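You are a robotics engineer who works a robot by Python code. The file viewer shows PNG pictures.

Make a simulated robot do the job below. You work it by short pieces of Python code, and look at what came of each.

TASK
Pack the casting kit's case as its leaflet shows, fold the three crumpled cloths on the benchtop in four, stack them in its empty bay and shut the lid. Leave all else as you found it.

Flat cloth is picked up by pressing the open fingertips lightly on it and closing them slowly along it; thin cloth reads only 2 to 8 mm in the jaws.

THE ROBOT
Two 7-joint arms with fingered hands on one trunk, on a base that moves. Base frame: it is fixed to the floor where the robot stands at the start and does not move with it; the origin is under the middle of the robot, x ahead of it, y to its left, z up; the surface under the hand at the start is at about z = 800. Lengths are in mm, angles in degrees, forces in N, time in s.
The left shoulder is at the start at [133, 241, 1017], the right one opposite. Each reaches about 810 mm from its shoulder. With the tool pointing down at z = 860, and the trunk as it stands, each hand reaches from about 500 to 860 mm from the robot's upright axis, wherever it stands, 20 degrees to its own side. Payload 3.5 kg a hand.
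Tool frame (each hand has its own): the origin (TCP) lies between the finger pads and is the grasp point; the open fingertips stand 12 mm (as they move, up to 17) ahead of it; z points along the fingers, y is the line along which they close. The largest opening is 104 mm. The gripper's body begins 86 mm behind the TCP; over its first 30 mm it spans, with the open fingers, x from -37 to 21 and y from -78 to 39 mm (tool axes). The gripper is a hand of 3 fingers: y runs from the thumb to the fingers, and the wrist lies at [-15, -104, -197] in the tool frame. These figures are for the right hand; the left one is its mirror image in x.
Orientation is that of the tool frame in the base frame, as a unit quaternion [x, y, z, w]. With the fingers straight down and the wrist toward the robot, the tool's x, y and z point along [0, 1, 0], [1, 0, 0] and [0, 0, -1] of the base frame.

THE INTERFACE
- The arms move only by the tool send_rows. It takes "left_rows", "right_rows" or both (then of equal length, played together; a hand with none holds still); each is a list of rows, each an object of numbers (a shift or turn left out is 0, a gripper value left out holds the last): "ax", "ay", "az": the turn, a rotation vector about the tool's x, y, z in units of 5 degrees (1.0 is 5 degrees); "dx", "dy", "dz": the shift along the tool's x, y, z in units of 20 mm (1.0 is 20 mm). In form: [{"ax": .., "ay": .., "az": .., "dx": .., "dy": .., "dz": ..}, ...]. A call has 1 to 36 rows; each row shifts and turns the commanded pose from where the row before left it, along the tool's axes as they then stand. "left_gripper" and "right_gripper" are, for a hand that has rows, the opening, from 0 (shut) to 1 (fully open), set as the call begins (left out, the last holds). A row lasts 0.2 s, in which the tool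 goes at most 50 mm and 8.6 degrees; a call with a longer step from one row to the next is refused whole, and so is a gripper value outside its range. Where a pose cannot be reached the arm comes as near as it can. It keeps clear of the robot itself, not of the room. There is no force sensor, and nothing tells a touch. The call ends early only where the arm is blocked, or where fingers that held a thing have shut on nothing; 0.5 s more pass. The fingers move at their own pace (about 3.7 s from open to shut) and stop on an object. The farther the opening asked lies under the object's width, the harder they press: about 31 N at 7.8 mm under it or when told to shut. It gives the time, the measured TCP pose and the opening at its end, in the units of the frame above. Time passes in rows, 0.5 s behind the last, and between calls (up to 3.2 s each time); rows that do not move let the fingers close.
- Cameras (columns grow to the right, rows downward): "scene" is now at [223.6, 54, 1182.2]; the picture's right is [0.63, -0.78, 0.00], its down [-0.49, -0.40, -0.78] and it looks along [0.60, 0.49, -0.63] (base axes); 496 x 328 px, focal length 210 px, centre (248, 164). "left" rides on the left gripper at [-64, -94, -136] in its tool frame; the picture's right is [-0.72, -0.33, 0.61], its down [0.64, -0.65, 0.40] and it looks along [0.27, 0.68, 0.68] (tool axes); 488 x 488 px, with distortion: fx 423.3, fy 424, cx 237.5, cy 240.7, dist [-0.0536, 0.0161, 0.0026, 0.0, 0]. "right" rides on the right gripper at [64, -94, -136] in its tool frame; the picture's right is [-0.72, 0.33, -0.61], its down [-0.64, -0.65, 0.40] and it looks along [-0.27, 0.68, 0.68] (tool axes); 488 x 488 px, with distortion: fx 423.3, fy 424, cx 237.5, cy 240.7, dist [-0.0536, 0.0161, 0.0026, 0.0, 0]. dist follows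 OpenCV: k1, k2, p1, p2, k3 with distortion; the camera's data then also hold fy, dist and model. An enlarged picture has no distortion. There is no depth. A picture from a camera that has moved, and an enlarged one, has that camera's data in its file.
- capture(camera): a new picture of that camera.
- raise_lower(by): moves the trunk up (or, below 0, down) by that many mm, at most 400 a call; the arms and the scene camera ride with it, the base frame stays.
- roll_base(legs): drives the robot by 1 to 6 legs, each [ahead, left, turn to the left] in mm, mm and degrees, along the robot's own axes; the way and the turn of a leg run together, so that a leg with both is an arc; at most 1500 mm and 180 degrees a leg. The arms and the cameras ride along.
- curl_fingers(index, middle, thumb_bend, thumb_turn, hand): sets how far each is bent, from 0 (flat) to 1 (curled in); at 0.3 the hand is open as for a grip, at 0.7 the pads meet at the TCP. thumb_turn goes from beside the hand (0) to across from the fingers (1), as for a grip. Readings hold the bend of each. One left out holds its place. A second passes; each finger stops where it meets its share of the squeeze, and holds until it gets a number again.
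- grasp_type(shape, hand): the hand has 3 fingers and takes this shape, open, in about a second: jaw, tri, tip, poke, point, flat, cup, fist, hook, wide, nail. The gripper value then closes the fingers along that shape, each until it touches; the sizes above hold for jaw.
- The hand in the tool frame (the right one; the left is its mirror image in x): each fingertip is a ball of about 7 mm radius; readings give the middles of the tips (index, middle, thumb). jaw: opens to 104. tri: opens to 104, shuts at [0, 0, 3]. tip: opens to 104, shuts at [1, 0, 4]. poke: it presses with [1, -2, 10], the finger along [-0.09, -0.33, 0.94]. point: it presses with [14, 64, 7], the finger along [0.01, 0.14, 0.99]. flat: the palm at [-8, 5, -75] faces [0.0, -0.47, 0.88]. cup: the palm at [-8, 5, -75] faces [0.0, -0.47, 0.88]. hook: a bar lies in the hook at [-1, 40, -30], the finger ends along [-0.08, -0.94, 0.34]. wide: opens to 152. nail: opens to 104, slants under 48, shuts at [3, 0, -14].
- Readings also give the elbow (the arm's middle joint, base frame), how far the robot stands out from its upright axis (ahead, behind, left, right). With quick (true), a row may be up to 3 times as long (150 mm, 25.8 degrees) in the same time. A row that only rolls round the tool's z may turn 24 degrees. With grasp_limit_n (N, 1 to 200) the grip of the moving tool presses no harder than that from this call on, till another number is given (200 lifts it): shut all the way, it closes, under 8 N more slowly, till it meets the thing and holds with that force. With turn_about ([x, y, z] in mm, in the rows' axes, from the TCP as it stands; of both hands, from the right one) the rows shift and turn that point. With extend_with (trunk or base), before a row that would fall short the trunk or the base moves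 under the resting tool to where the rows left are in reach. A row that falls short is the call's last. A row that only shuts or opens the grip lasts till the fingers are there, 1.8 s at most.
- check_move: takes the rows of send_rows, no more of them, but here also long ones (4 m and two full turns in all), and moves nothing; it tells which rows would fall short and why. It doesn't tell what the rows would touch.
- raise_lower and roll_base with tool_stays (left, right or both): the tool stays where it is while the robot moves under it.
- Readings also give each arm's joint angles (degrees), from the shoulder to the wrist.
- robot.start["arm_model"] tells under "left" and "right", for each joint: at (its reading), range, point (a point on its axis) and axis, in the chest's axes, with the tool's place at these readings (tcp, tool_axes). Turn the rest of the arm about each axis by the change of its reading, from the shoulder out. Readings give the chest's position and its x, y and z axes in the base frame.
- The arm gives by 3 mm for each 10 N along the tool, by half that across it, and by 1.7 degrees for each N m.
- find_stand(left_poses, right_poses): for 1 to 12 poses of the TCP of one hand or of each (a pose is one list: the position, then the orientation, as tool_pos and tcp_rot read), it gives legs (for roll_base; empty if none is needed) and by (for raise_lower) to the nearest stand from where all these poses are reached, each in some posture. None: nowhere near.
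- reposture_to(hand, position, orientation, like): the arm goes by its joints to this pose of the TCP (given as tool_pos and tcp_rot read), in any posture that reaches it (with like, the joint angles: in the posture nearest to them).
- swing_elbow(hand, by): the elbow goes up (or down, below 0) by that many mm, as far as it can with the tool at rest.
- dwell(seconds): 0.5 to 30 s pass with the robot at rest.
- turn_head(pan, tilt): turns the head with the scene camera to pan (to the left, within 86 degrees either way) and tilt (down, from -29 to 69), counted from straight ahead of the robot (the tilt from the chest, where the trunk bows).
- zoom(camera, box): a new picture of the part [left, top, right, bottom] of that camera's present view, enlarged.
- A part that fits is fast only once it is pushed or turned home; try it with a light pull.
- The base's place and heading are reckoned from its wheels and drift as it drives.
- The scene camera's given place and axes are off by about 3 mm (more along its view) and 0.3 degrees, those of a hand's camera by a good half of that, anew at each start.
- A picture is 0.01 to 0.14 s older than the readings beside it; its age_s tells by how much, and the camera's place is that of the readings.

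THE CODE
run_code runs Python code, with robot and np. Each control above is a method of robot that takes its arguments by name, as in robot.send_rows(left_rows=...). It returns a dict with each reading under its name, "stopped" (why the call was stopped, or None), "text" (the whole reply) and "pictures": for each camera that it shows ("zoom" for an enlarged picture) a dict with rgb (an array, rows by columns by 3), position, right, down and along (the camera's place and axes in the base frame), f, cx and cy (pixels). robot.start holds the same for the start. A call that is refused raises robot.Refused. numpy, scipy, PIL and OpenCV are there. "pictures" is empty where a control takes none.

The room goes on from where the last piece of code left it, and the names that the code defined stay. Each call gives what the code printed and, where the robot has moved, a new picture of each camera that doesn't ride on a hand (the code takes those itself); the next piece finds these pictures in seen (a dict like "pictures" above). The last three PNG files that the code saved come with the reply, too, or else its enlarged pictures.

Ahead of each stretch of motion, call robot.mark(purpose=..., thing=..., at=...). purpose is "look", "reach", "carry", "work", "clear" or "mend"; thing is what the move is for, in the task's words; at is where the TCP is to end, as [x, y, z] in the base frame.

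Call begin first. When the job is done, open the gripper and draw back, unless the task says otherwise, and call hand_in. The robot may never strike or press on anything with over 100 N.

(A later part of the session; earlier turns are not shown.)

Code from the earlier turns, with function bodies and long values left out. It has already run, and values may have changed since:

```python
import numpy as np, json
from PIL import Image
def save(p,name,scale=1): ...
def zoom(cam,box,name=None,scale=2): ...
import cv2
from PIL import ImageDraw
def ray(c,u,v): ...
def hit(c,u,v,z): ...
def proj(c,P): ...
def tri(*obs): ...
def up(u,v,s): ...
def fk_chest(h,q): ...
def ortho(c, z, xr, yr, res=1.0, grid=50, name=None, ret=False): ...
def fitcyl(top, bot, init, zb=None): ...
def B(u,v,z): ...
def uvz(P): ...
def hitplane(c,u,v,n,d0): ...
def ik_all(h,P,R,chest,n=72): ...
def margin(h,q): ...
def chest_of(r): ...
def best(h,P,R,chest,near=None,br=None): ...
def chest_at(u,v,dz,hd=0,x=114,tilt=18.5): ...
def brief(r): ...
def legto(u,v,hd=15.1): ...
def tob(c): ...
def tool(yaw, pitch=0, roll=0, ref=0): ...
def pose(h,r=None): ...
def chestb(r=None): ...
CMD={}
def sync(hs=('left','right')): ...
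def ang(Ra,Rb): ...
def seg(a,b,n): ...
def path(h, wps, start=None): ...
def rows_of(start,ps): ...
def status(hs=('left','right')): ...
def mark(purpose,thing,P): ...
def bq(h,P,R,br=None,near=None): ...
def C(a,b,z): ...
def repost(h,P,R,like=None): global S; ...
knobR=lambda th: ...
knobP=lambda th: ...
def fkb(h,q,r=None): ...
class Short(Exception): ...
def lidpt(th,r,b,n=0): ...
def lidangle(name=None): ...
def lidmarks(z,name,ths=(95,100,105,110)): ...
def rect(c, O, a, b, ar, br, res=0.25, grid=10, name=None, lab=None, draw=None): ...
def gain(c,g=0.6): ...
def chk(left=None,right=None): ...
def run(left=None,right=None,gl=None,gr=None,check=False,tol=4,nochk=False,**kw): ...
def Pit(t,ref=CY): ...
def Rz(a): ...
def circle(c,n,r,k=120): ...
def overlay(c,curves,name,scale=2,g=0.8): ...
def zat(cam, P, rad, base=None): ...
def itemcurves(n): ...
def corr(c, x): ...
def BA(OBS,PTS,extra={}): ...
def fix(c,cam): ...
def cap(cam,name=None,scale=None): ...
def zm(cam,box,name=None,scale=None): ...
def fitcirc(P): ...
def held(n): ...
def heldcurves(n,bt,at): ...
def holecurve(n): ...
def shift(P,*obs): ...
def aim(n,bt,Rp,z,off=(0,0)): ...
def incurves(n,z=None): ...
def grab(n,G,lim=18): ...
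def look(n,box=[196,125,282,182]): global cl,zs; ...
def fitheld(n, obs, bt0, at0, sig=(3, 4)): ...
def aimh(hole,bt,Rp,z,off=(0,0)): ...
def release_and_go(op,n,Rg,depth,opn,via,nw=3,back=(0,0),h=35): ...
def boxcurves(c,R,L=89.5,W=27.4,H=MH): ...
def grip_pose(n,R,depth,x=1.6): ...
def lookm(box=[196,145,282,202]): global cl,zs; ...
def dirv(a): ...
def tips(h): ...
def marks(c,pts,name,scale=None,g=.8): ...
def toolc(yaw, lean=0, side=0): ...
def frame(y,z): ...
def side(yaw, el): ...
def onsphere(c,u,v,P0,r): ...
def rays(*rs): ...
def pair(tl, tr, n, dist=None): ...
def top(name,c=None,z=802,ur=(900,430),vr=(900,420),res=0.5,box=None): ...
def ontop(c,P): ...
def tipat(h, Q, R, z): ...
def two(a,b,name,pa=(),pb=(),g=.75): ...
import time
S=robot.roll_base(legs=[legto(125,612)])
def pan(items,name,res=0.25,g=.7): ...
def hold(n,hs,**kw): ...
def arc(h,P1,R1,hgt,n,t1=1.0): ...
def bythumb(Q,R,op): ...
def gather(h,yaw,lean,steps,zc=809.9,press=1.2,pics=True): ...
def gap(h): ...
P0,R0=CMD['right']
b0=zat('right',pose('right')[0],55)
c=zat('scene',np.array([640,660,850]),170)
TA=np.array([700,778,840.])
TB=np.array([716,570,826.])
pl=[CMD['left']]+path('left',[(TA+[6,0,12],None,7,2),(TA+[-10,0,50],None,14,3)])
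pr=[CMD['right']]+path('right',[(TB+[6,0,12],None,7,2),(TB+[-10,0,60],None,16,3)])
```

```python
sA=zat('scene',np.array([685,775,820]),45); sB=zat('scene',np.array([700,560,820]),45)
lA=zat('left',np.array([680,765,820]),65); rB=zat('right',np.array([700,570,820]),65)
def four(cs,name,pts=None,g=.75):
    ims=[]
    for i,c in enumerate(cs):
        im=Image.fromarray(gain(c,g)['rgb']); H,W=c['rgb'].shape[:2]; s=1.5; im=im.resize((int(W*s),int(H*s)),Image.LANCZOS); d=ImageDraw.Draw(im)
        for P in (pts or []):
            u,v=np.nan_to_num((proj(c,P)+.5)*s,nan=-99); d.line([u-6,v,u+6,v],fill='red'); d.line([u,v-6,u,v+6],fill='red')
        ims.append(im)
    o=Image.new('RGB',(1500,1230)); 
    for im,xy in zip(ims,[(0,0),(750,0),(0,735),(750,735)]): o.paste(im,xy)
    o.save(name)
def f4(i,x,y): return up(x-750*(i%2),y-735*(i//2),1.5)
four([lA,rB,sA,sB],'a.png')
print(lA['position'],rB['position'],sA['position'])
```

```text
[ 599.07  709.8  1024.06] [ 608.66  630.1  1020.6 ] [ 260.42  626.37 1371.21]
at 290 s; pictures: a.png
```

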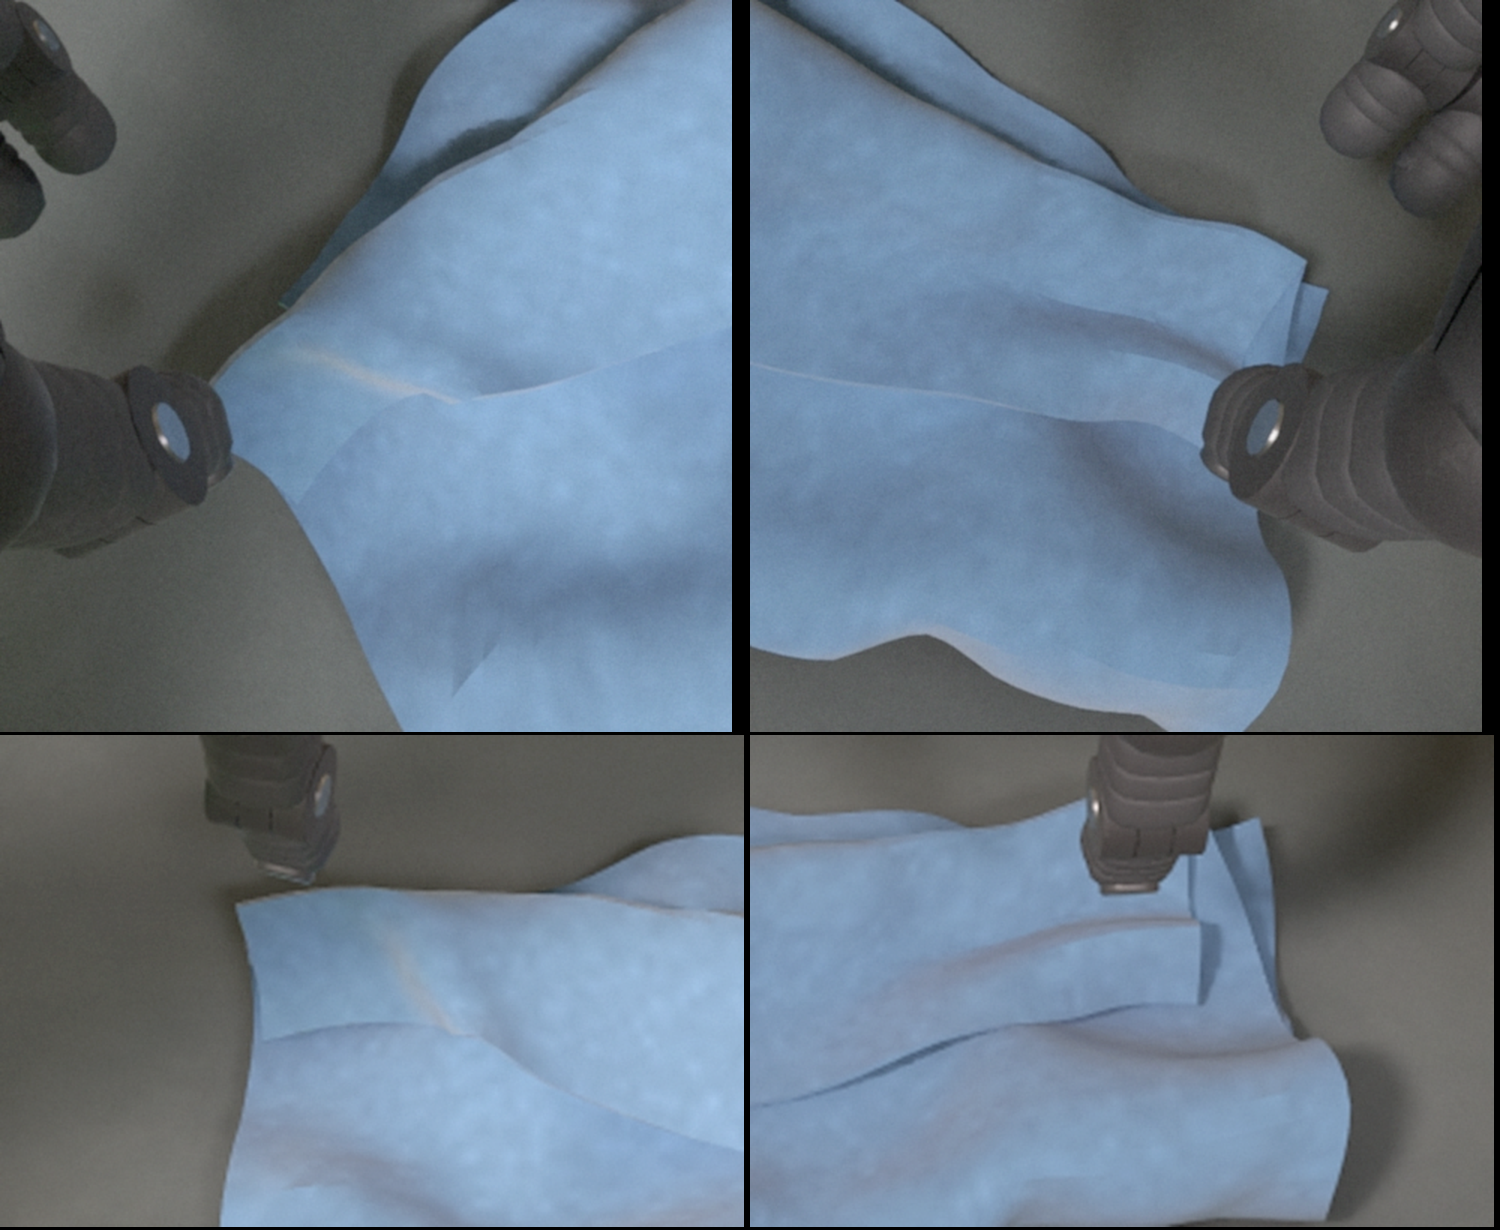

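```python
def zavg(cam,P,rad,n=4):
    base=tob(robot.capture(camera=cam)['pictures'][cam]); cs=[zat(cam,np.asarray(P,float),rad,base) for i in range(n)]
    c=dict(cs[0]); c['rgb']=np.clip(np.mean([x['rgb'].astype(np.float32) for x in cs],0),0,255); c['f32']=c['rgb']; c['rgb']=c['rgb'].astype(np.uint8); return c
def hmap(cams,ur,vr,zs=np.arange(799,870,1.5),res=0.6,win=4.5,shifts=((0,0),)):
    us=np.arange(ur[0],ur[1],-res); vs=np.arange(vr[0],vr[1],-res); U,V=np.meshgrid(us,vs,indexing='ij')
    gs=[np.log(c.get('f32',c['rgb']).astype(np.float32).sum(2)+10) for c in cams]
    G=lambda a,s:cv2.GaussianBlur(a,(0,0),s/res)
    vol=[]
    for z in zs:
        fs=[]
        for k,(c,g) in enumerate(zip(cams,gs)):
            sh=c.get('sh',(0,0)); P=np.stack([U+sh[0],V+sh[1],np.full_like(U,z)],-1); uv=np.nan_to_num(proj(c,P),nan=-99).astype(np.float32); H,W=g.shape
            im=cv2.remap(g,uv[...,0],uv[...,1],cv2.INTER_LINEAR,borderMode=cv2.BORDER_REPLICATE); m=((uv[...,0]>=0)&(uv[...,0]<=W-1)&(uv[...,1]>=0)&(uv[...,1]<=H-1))
            f=G(im,0.7)-G(im,3.0); f=np.clip(f,-.03,.03); fs.append((f*m,m))
        sc=0;n=0
        for i in range(len(fs)):
            for j in range(i):
                a,b=fs[i][0],fs[j][0]; s=G(a*b,win)/np.sqrt(G(a*a,win)*G(b*b,win)+1e-12); m=fs[i][1]&fs[j][1]; sc=sc+s*m; n=n+m
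        vol.append(sc/np.maximum(n,1))
    vol=np.array(vol); k=vol.argmax(0); return dict(U=U,V=V,Z=zs[k],Q=vol.max(0),ur=ur,vr=vr,res=res)
def align(cams,ur,vr,zs,rng=3):
    # small sideways correction of the later cameras, by best match
    for c in cams[1:]:
        e=(c['position']-cams[0]['position']); m=np.array([(ur[0]+ur[1])/2,(vr[0]+vr[1])/2,815]); d=lambda q:(m-q['position'])[:2]/(q['position'][2]-815)
        e=d(c)-d(cams[0]); n=np.array([-e[1],e[0]])/np.linalg.norm(e); best_=None
        for s in np.arange(-rng,rng+.1,1.0):
            c['sh']=tuple(n*s); q=hmap([cams[0],c],ur,vr,zs=zs,res=1.0)['Q']; v=np.mean(np.clip(q,0,1)**3)
            if best_ is None or v>best_[0]: best_=(v,s)
        c['sh']=tuple(n*best_[1]); print('shift',best_)
def hshow(H,cam,scale=2.5,qmin=.55,zr=(800,860)):
    U,V,Z,Q=H['U'],H['V'],H['Z'],H['Q']; P=np.stack([U,V,Z],-1); uv=np.nan_to_num(proj(cam,P),nan=-99).astype(np.float32)
    col=cv2.applyColorMap(np.clip((Z-zr[0])/(zr[1]-zr[0])*255,0,255).astype(np.uint8),cv2.COLORMAP_TURBO)[...,::-1].copy(); col[Q<qmin]=40
    im=Image.fromarray(col).resize((int(col.shape[1]*scale),int(col.shape[0]*scale)),Image.NEAREST); d=ImageDraw.Draw(im); r=H['res']/scale
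    for u in range(int(np.ceil(H['ur'][1]/10))*10,H['ur'][0],10):
        for v in range(int(np.ceil(H['vr'][1]/10))*10,H['vr'][0],10):
            i=int((H['ur'][0]-u)/H['res']); j=int((H['vr'][0]-v)/H['res'])
            if i<Z.shape[0] and j<Z.shape[1] and Q[i,j]>=qmin: d.text(((H['vr'][0]-v)/r-6,(H['ur'][0]-u)/r-5),'%d'%round(Z[i,j]-800),fill='white',stroke_width=1,stroke_fill='black')
        d.text((0,(H['ur'][0]-u)/r-5),str(u),fill='yellow',stroke_width=1,stroke_fill='black')
    for v in range(int(np.ceil(H['vr'][1]/20))*20,H['vr'][0],20): d.text(((H['vr'][0]-v)/r-8,0),str(v),fill='yellow',stroke_width=1,stroke_fill='black')
    return im
t=time.time()
sA=zavg('scene',[680,750,820],62); sB=zavg('scene',[695,580,820],62); lA=zavg('left',[680,750,820],85); rB=zavg('right',[695,580,820],85)
zs=np.arange(799,862,1.5)
align([lA,sA],(740,620),(810,690),zs[::2]); align([rB,sB],(760,630),(640,520),zs[::2])
HA=hmap([lA,sA],(755,595),(820,670),zs); HB=hmap([rB,sB],(770,610),(660,510),zs)
Image.fromarray(np.concatenate([np.array(hshow(HA,lA,2.8)),np.array(hshow(HB,rB,2.8))],1)).save('a.png'); print(time.time()-t)
```

```text
shift (np.float64(0.36454202949755365), np.float64(3.0))
shift (np.float64(0.27538949911933136), np.float64(2.0))
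4.899585962295532
at 290 s; pictures: a.png
```

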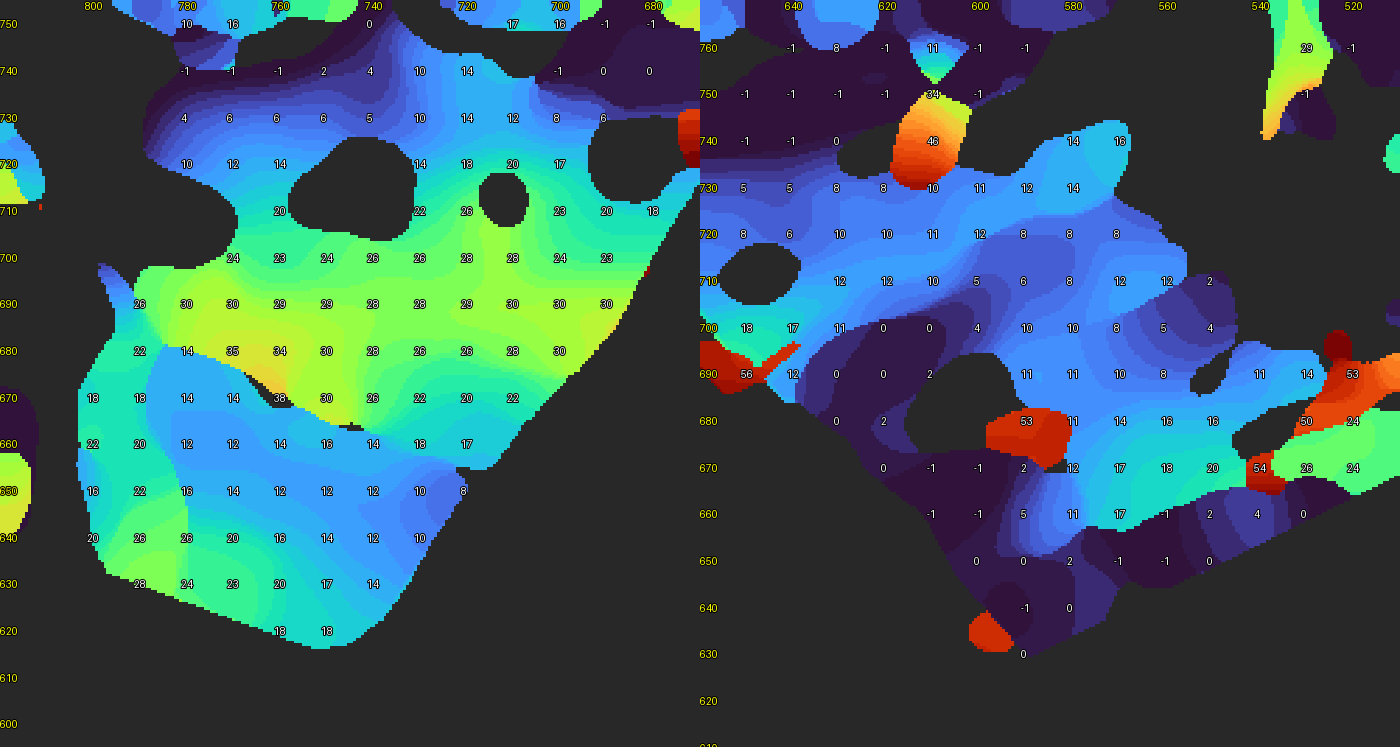

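```python
def align2(c0,c,ur,vr,z=801,rng=7):
    # shift of camera c that makes the bare mat match at its height
    res=.5; us=np.arange(ur[0],ur[1],-res); vs=np.arange(vr[0],vr[1],-res); U,V=np.meshgrid(us,vs,indexing='ij'); fs=[]
    for q in (c0,c):
        f=q.get('f32',q['rgb']).astype(np.float32); uv=np.nan_to_num(proj(q,np.stack([U,V,np.full_like(U,z)],-1)),nan=-99).astype(np.float32); H,W=f.shape[:2]
        im=cv2.remap(f,uv[...,0],uv[...,1],cv2.INTER_LINEAR,borderMode=cv2.BORDER_REPLICATE); m=(uv[...,0]>=0)&(uv[...,0]<=W-1)&(uv[...,1]>=0)&(uv[...,1]<=H-1)
        sat=(im.max(2)-im.min(2))/(im.max(2)+1); g=np.log(im.sum(2)+10); h=cv2.GaussianBlur(g,(0,0),1.6)-cv2.GaussianBlur(g,(0,0),6)
        m=m&(sat<.17)&(cv2.GaussianBlur(np.abs(h),(0,0),3)<.012); m=cv2.erode(m.astype(np.uint8),np.ones((13,13),np.uint8))>0; fs.append(np.clip(h,-.01,.01)*m)
    n=int(rng/res); a=fs[0][n:-n,n:-n].astype(np.float32); r=cv2.matchTemplate(fs[1].astype(np.float32),a,cv2.TM_CCORR_NORMED); i,j=np.unravel_index(r.argmax(),r.shape)
    c['sh']=(-(i-n)*res,-(j-n)*res); print('shift',c['sh'],'q %.2f'%r.max()); return c['sh']
align2(lA,sA,(800,600),(850,660)); align2(rB,sB,(800,600),(680,490))
zs=np.arange(795,862,1.5)
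HA=hmap([lA,sA],(755,595),(820,670),zs); HB=hmap([rB,sB],(770,610),(660,510),zs)
Image.fromarray(np.concatenate([np.array(hshow(HA,lA,2.8)),np.array(hshow(HB,rB,2.8))],1)).save('a.png')
```

```text
shift (np.float64(-2.5), np.float64(2.0)) q 0.28
shift (np.float64(-3.5), np.float64(1.5)) q 0.33
at 290 s; pictures: a.png
```

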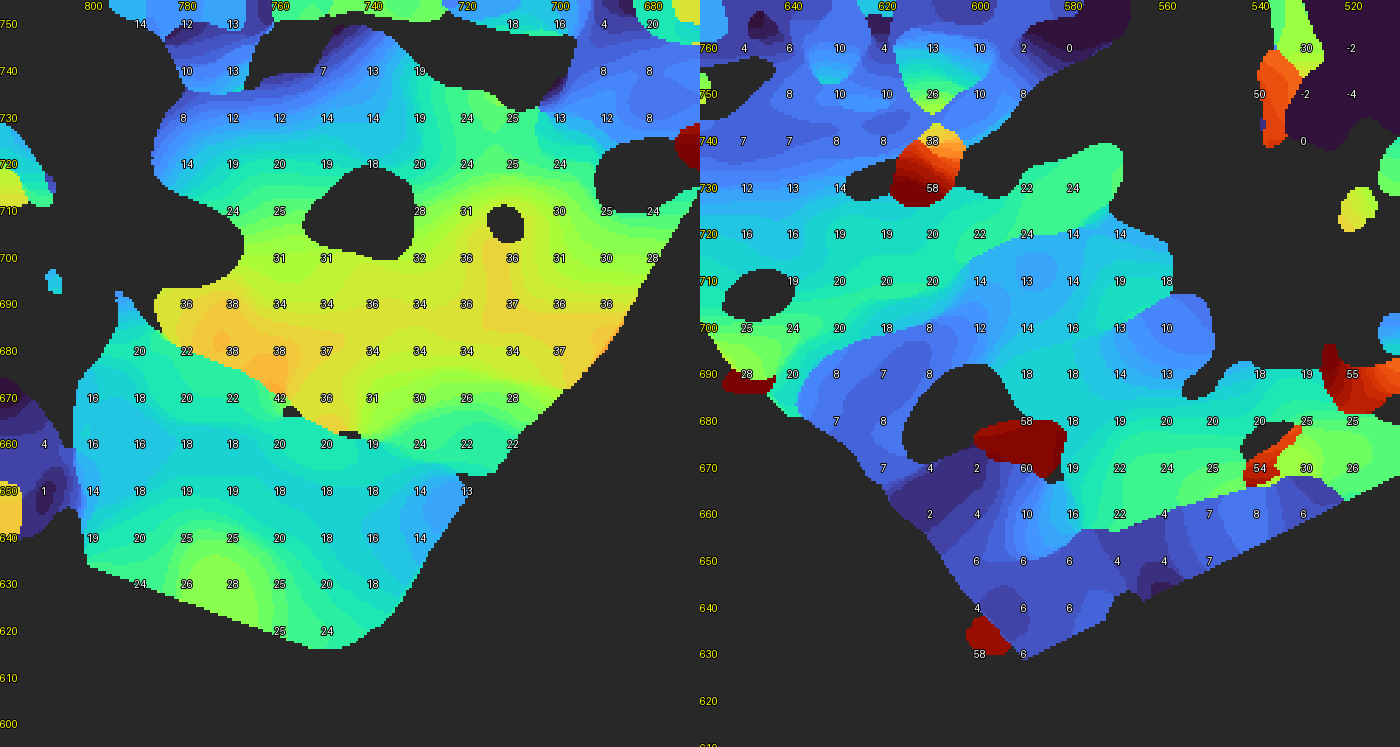

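```python
yaw=-15; op=38; Rl=toolc(yaw,25); d=dirv(yaw); E=np.array([676,771,829.])
P0=bythumb(E-24*d,Rl,op); P1=bythumb(E+7*d,Rl,op); mark('reach','blue cloth',P1)
pl=path('left',[(P0+[0,0,14],Rl,16),(P0,Rl,7)])
pr=path('right',[((660,500,900),toolc(25,10),20)])
run(pl,pr,gl=op,gr=40)
a=zat('left',E,60)
run(left=path('left',[(P1,Rl,8)]))
b=zat('left',E,60); two(a,b,'a.png',[E],[E]); save(gain(zat('scene',E,70),.75),'b.png',2)
```

```text
left at [676.2 771.9 842.4] err [ 0.3  0.9 -0.4] 0.5 open 36.5 q [42, 44, -67, 104, -8, -42, 70]
right at [658.8 499.7 900.1] err [-1.2 -0.3  0.1] 0.4 open 39.8 q [63, 42, -75, 108, 30, -55, 50]
left at [705.5 764.  842.5] err [-0.4  1.  -0.3] 0.3 open 36.5 q [46, 40, -68, 97, -4, -40, 68]
at 293 s; pictures: scene, a.png, b.png
```

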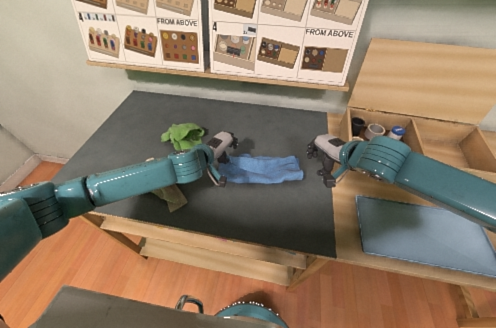

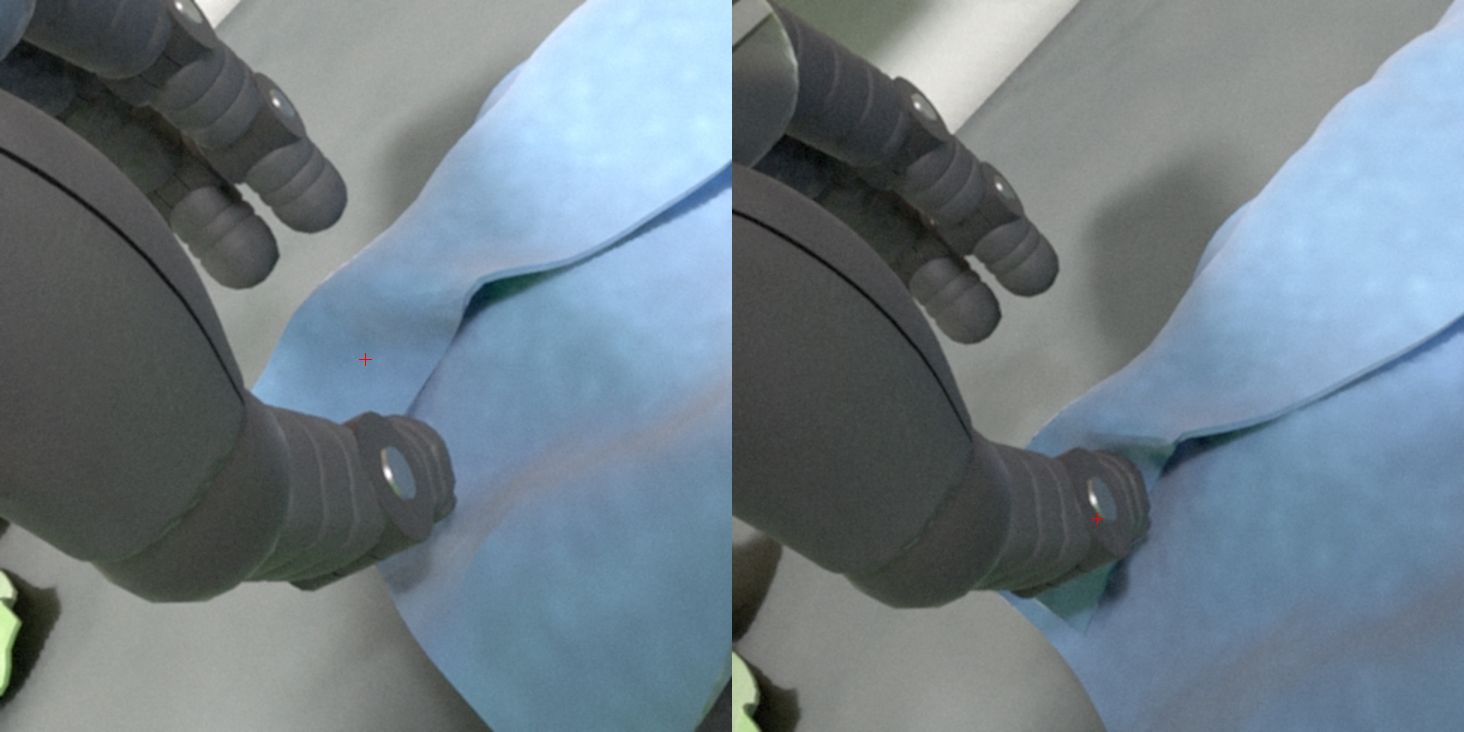

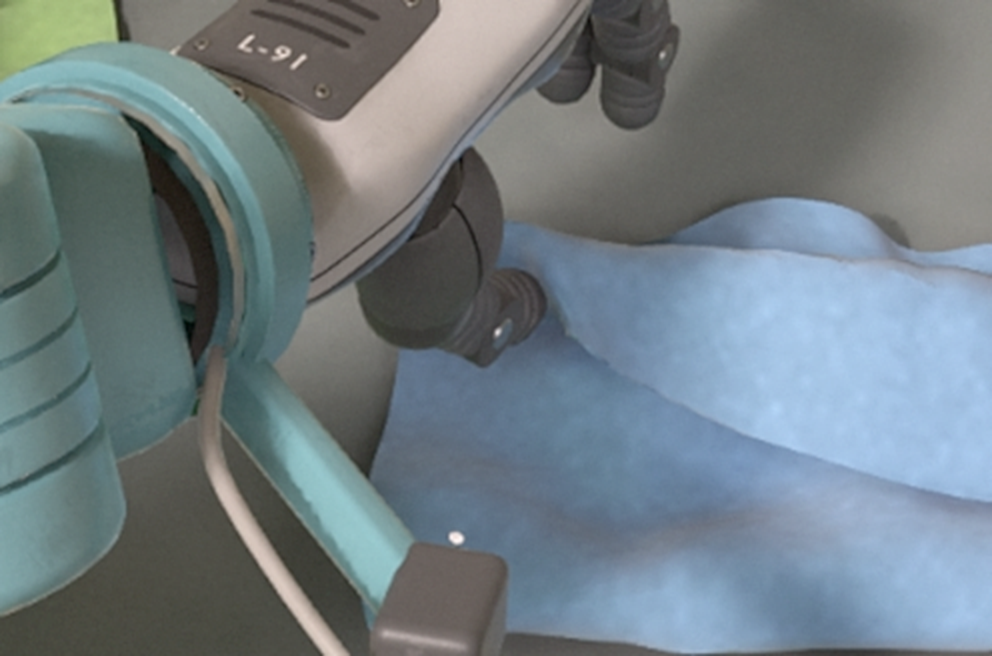

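```python
o,dd=ray(a,*up(485,280,1.5)); cs_=np.array([260.4,626.4,1371]); 
for z in (825,830,835,840,845):
    p=o+dd*(z-o[2])/dd[2]; q=cs_+(np.array([688,761,802])-cs_)*(z-1371)/(802-1371); print(z,p.round(1),q.round(1))
for px in [(412,412),(462,318),(560,265),(640,225)]:
    print(px,[hit(a,*up(*px,1.5),z).round(0)[:2].tolist() for z in (815,820,825,830)])
l2=zavg('left',[680,750,825],60); s2=zavg('scene',[680,750,820],62); s2['sh']=(-2.2,2)
H=hmap([l2,s2],(740,620),(810,690),np.arange(795,862,1.5),win=3.5); hshow(H,l2,4).save('a.png')
```

```text
825 [672.4 747.7 825. ] [670.7 755.6 825. ]
830 [664.8 747.7 830. ] [667.  754.4 830. ]
835 [657.1 747.6 835. ] [663.2 753.2 835. ]
840 [649.4 747.6 840. ] [659.4 752.  840. ]
845 [641.7 747.6 845. ] [655.7 750.8 845. ]
(412, 412) [[676.0, 773.0], [669.0, 772.0], [662.0, 770.0], [655.0, 769.0]]
(462, 318) [[685.0, 755.0], [677.0, 755.0], [670.0, 755.0], [662.0, 754.0]]
(560, 265) [[675.0, 737.0], [667.0, 738.0], [660.0, 738.0], [653.0, 739.0]]
(640, 225) [[666.0, 724.0], [660.0, 725.0], [653.0, 726.0], [646.0, 727.0]]
at 293 s; pictures: a.png
```

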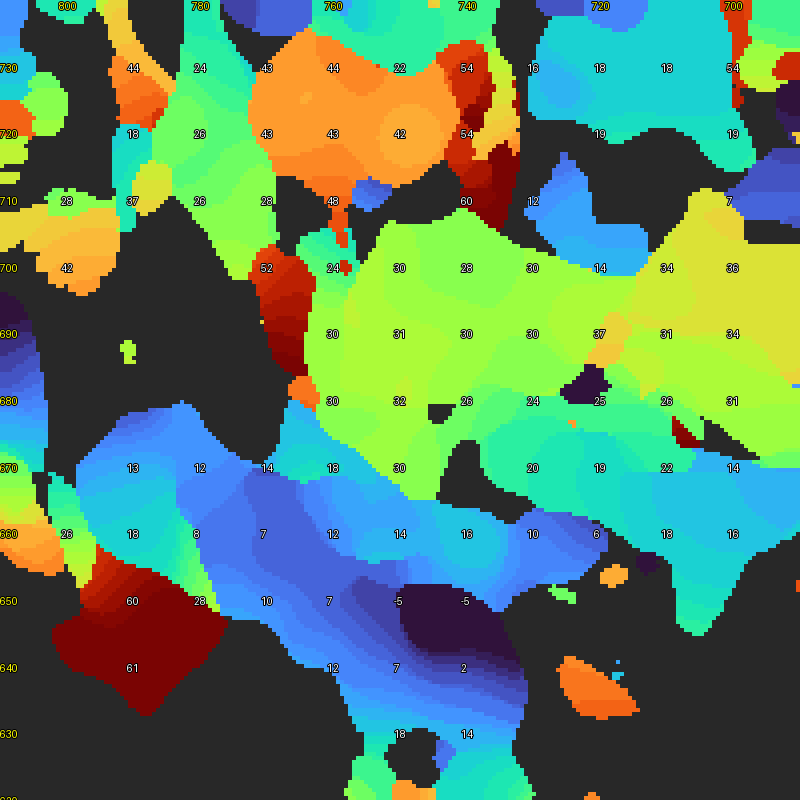

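```python
yaw=-12; Rl=toolc(yaw,32); d=dirv(yaw); E=np.array([668,748,819.5])
P0=bythumb(E-22*d,Rl,op); P1=bythumb(E+10*d,Rl,op); mark('mend','blue cloth',P1)
run(left=path('left',[(CMD['left'][0]-26*d+[0,0,5],None,13),(P0+[0,0,3],Rl,10),(P0+6*d,Rl,6)]),quiet=True)
a=zat('left',E,55)
run(left=path('left',[(P1,Rl,7)]))
b=zat('left',E,55); two(a,b,'a.png',[E],[E]); save(gain(zat('scene',E,60),.75),'b.png',2)
```

```text
left at [698.9 742.8 836. ] err [-0.4  1.4 -0.1] 0.2 open 36.5 q [38, 35, -63, 96, -23, -42, 77]
at 296 s; pictures: scene, a.png, b.png
```

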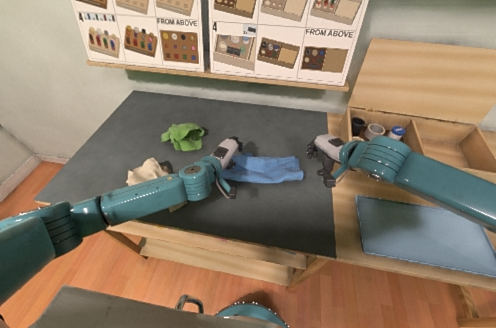

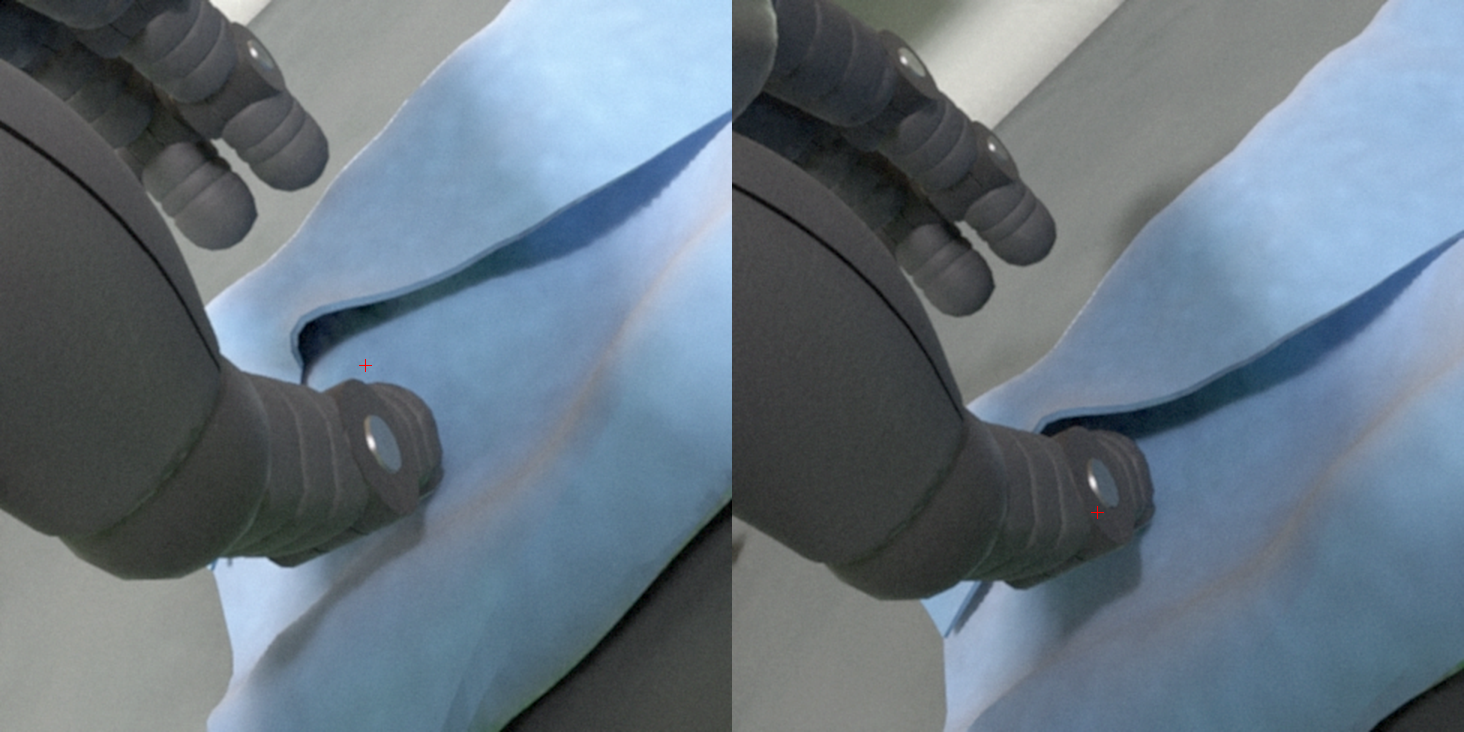

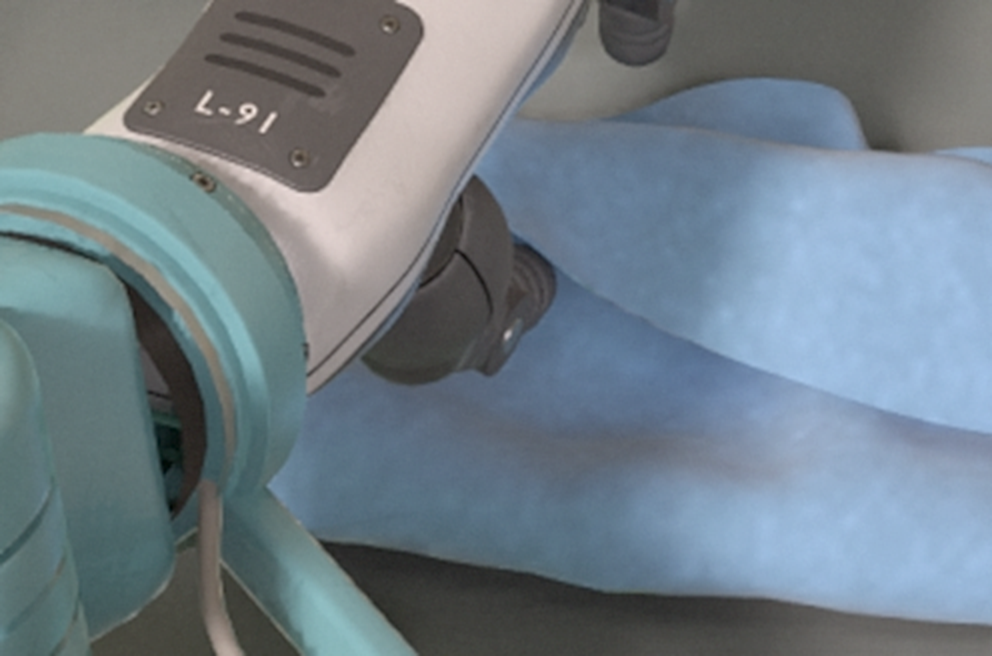

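```python
P2=P1+14*d+[0,3,0.5]
run(left=path('left',[(P2,Rl,6)]))
b=zat('left',E+24*d,55); save(gain(b,.7),'a.png',2); save(gain(zat('scene',E+24*d,50),.7),'b.png',2)
```

```text
left at [712.5 741.9 836.8] err [-0.6  0.5  0.2] 0.2 open 36.5 q [39, 34, -63, 93, -22, -40, 76]
at 297 s; pictures: scene, a.png, b.png
```

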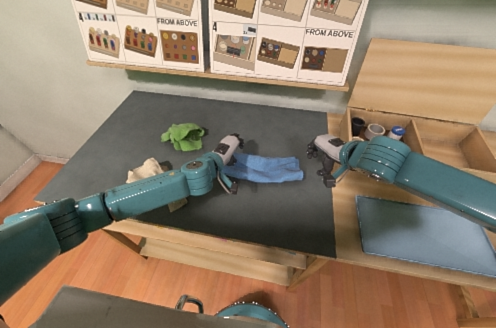

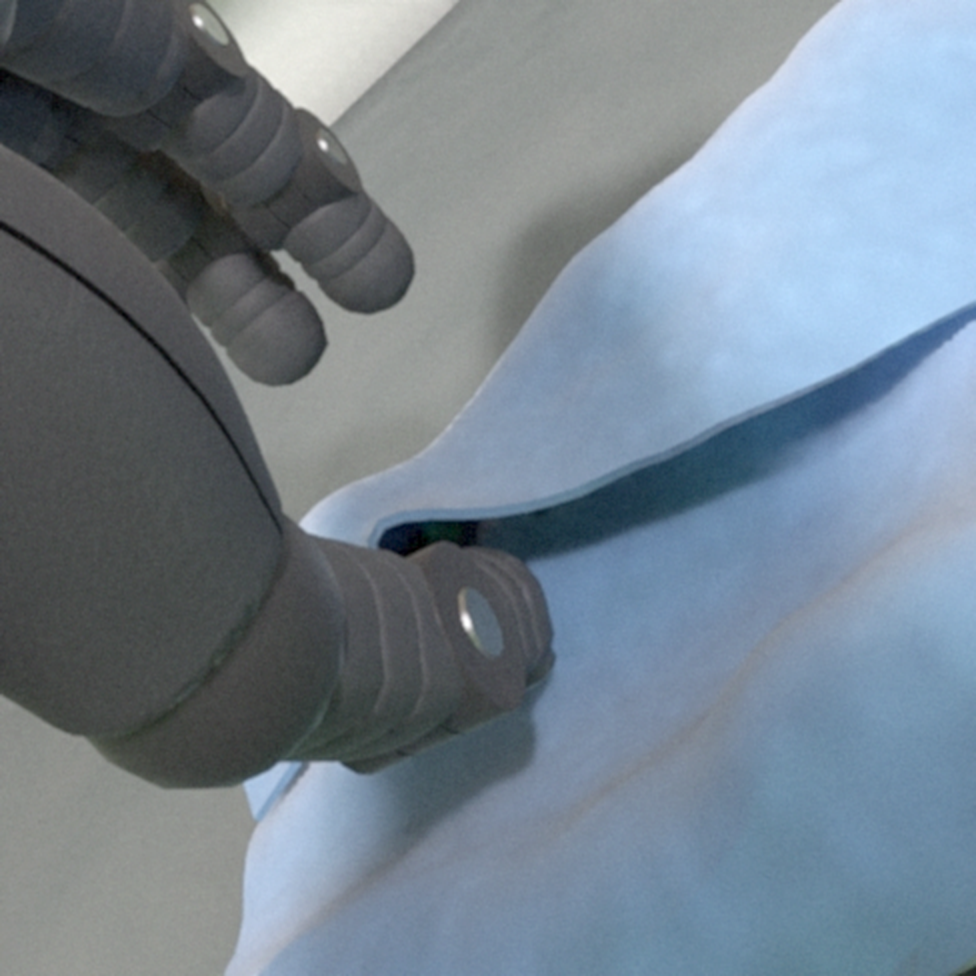

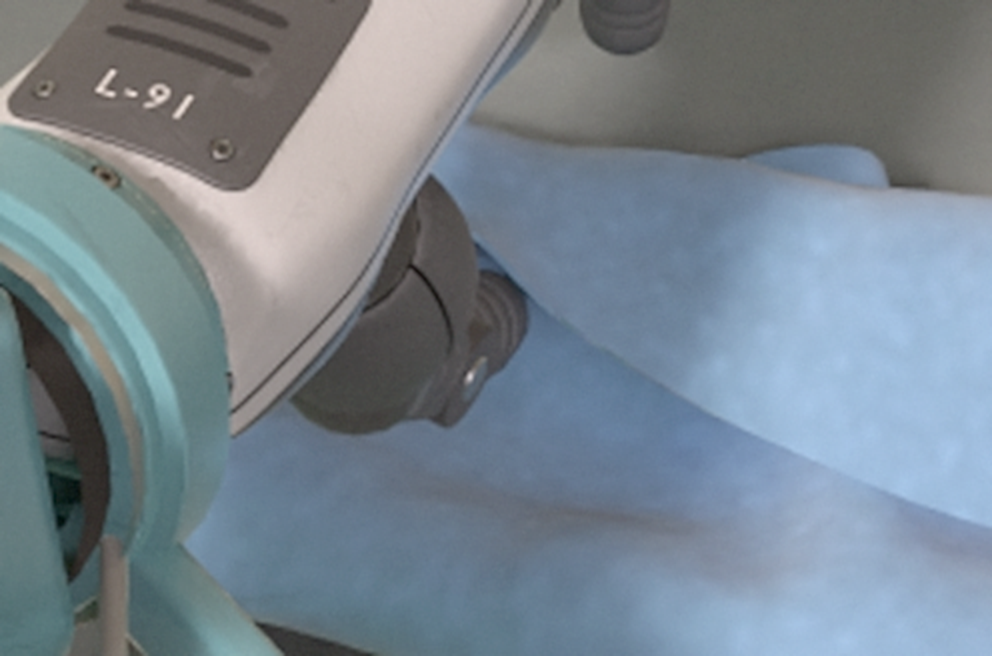

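```python
Q=tips('left')[2]; R2=toolc(yaw,21); P3=bythumb(Q+[0,0,1],R2,op)
run(left=path('left',[(P3,R2,6)]),quiet=True)
hold(2,['left'],gl=0,grasp_limit_n=20); print(gap('left'))
a=zat('left',P3,55)
mark('work','blue cloth',P3+[0,0,40])
try: run(left=path('left',[(P3+[0,3,40],R2,10)]))
except Short as e: print(e)
print(gap('left'),S['left_opening'])
two(a,zat('left',pose('left')[0],70),'a.png'); save(gain(zat('scene',np.array([690,680,830]),130),.75),'b.png',3)
```

```text
left at [716.1 742.6 833. ] err [-0.5  0.9  0.1] 0.1 open 0.0 q [49, 34, -69, 92, 0, -46, 66]
left 0.0 [[-7.5, -0.8, 3.2], [10.7, -0.8, 4.4], [0.8, -8.4, 3.1]] [829.7 828.6 827.1]
[11.3 12.5]
left at [716.  746.4 872.6] err [-0.6  1.7 -0.3] 0.2 open 0.0 q [52, 36, -68, 98, 6, -50, 63]
[10.2 13. ] 0.0
at 302 s; pictures: scene, a.png, b.png
```

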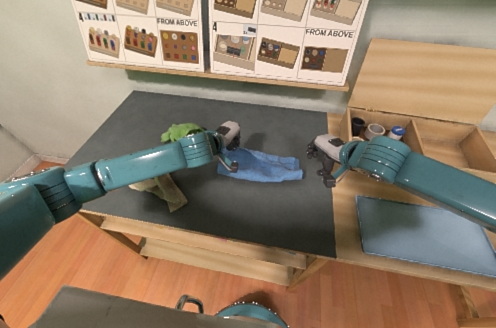

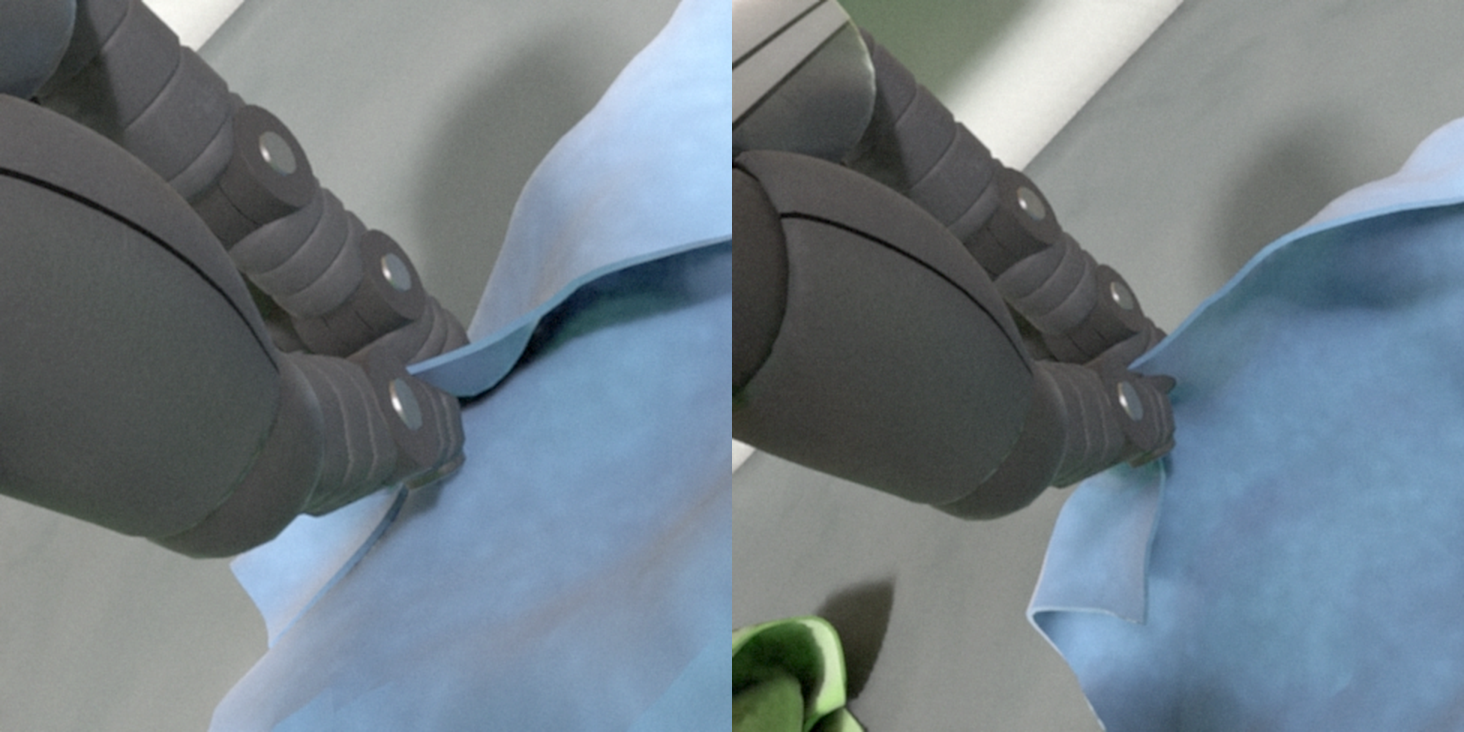

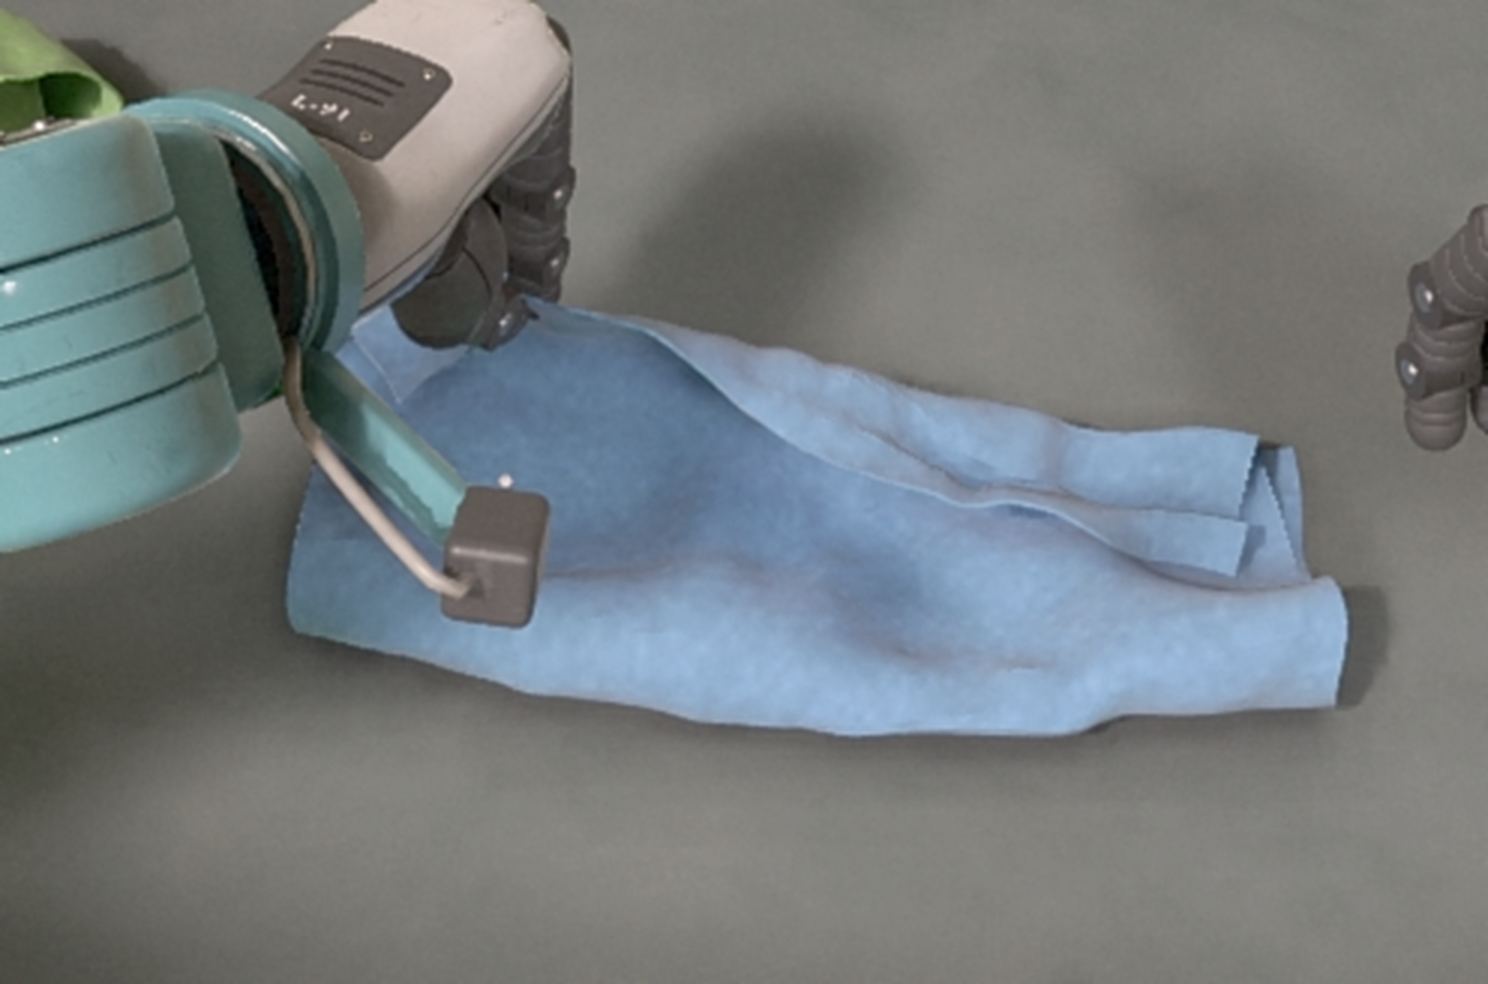

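```python
PL=np.array([615,735,1090.]); RL=toolc(-10,25); mark('work','blue cloth',PL)
pl=path('left',[((690,748,930),RL,20),((640,740,1020),RL,25),(PL,RL,20)])
pr=path('right',[((610,500,925),side(-10,45),20,len(pl))])
run(pl,pr,gr=44)
c=zat('scene',np.array([615,680,960]),170); save(gain(c,.75),'a.png',3); two(cap('left'),cap('right'),'b.png')
```

```text
left at [ 614.5  735.9 1090.4] err [-0.5  0.9  0.4] 0.3 open 0.0 q [67, 42, -57, 137, 23, -91, 64]
right at [608.7 500.1 925.5] err [-1.3  0.1  0.5] 0.3 open 41.8 q [37, 51, -54, 121, 26, -44, 94]
at 308 s; pictures: scene, a.png, b.png
```

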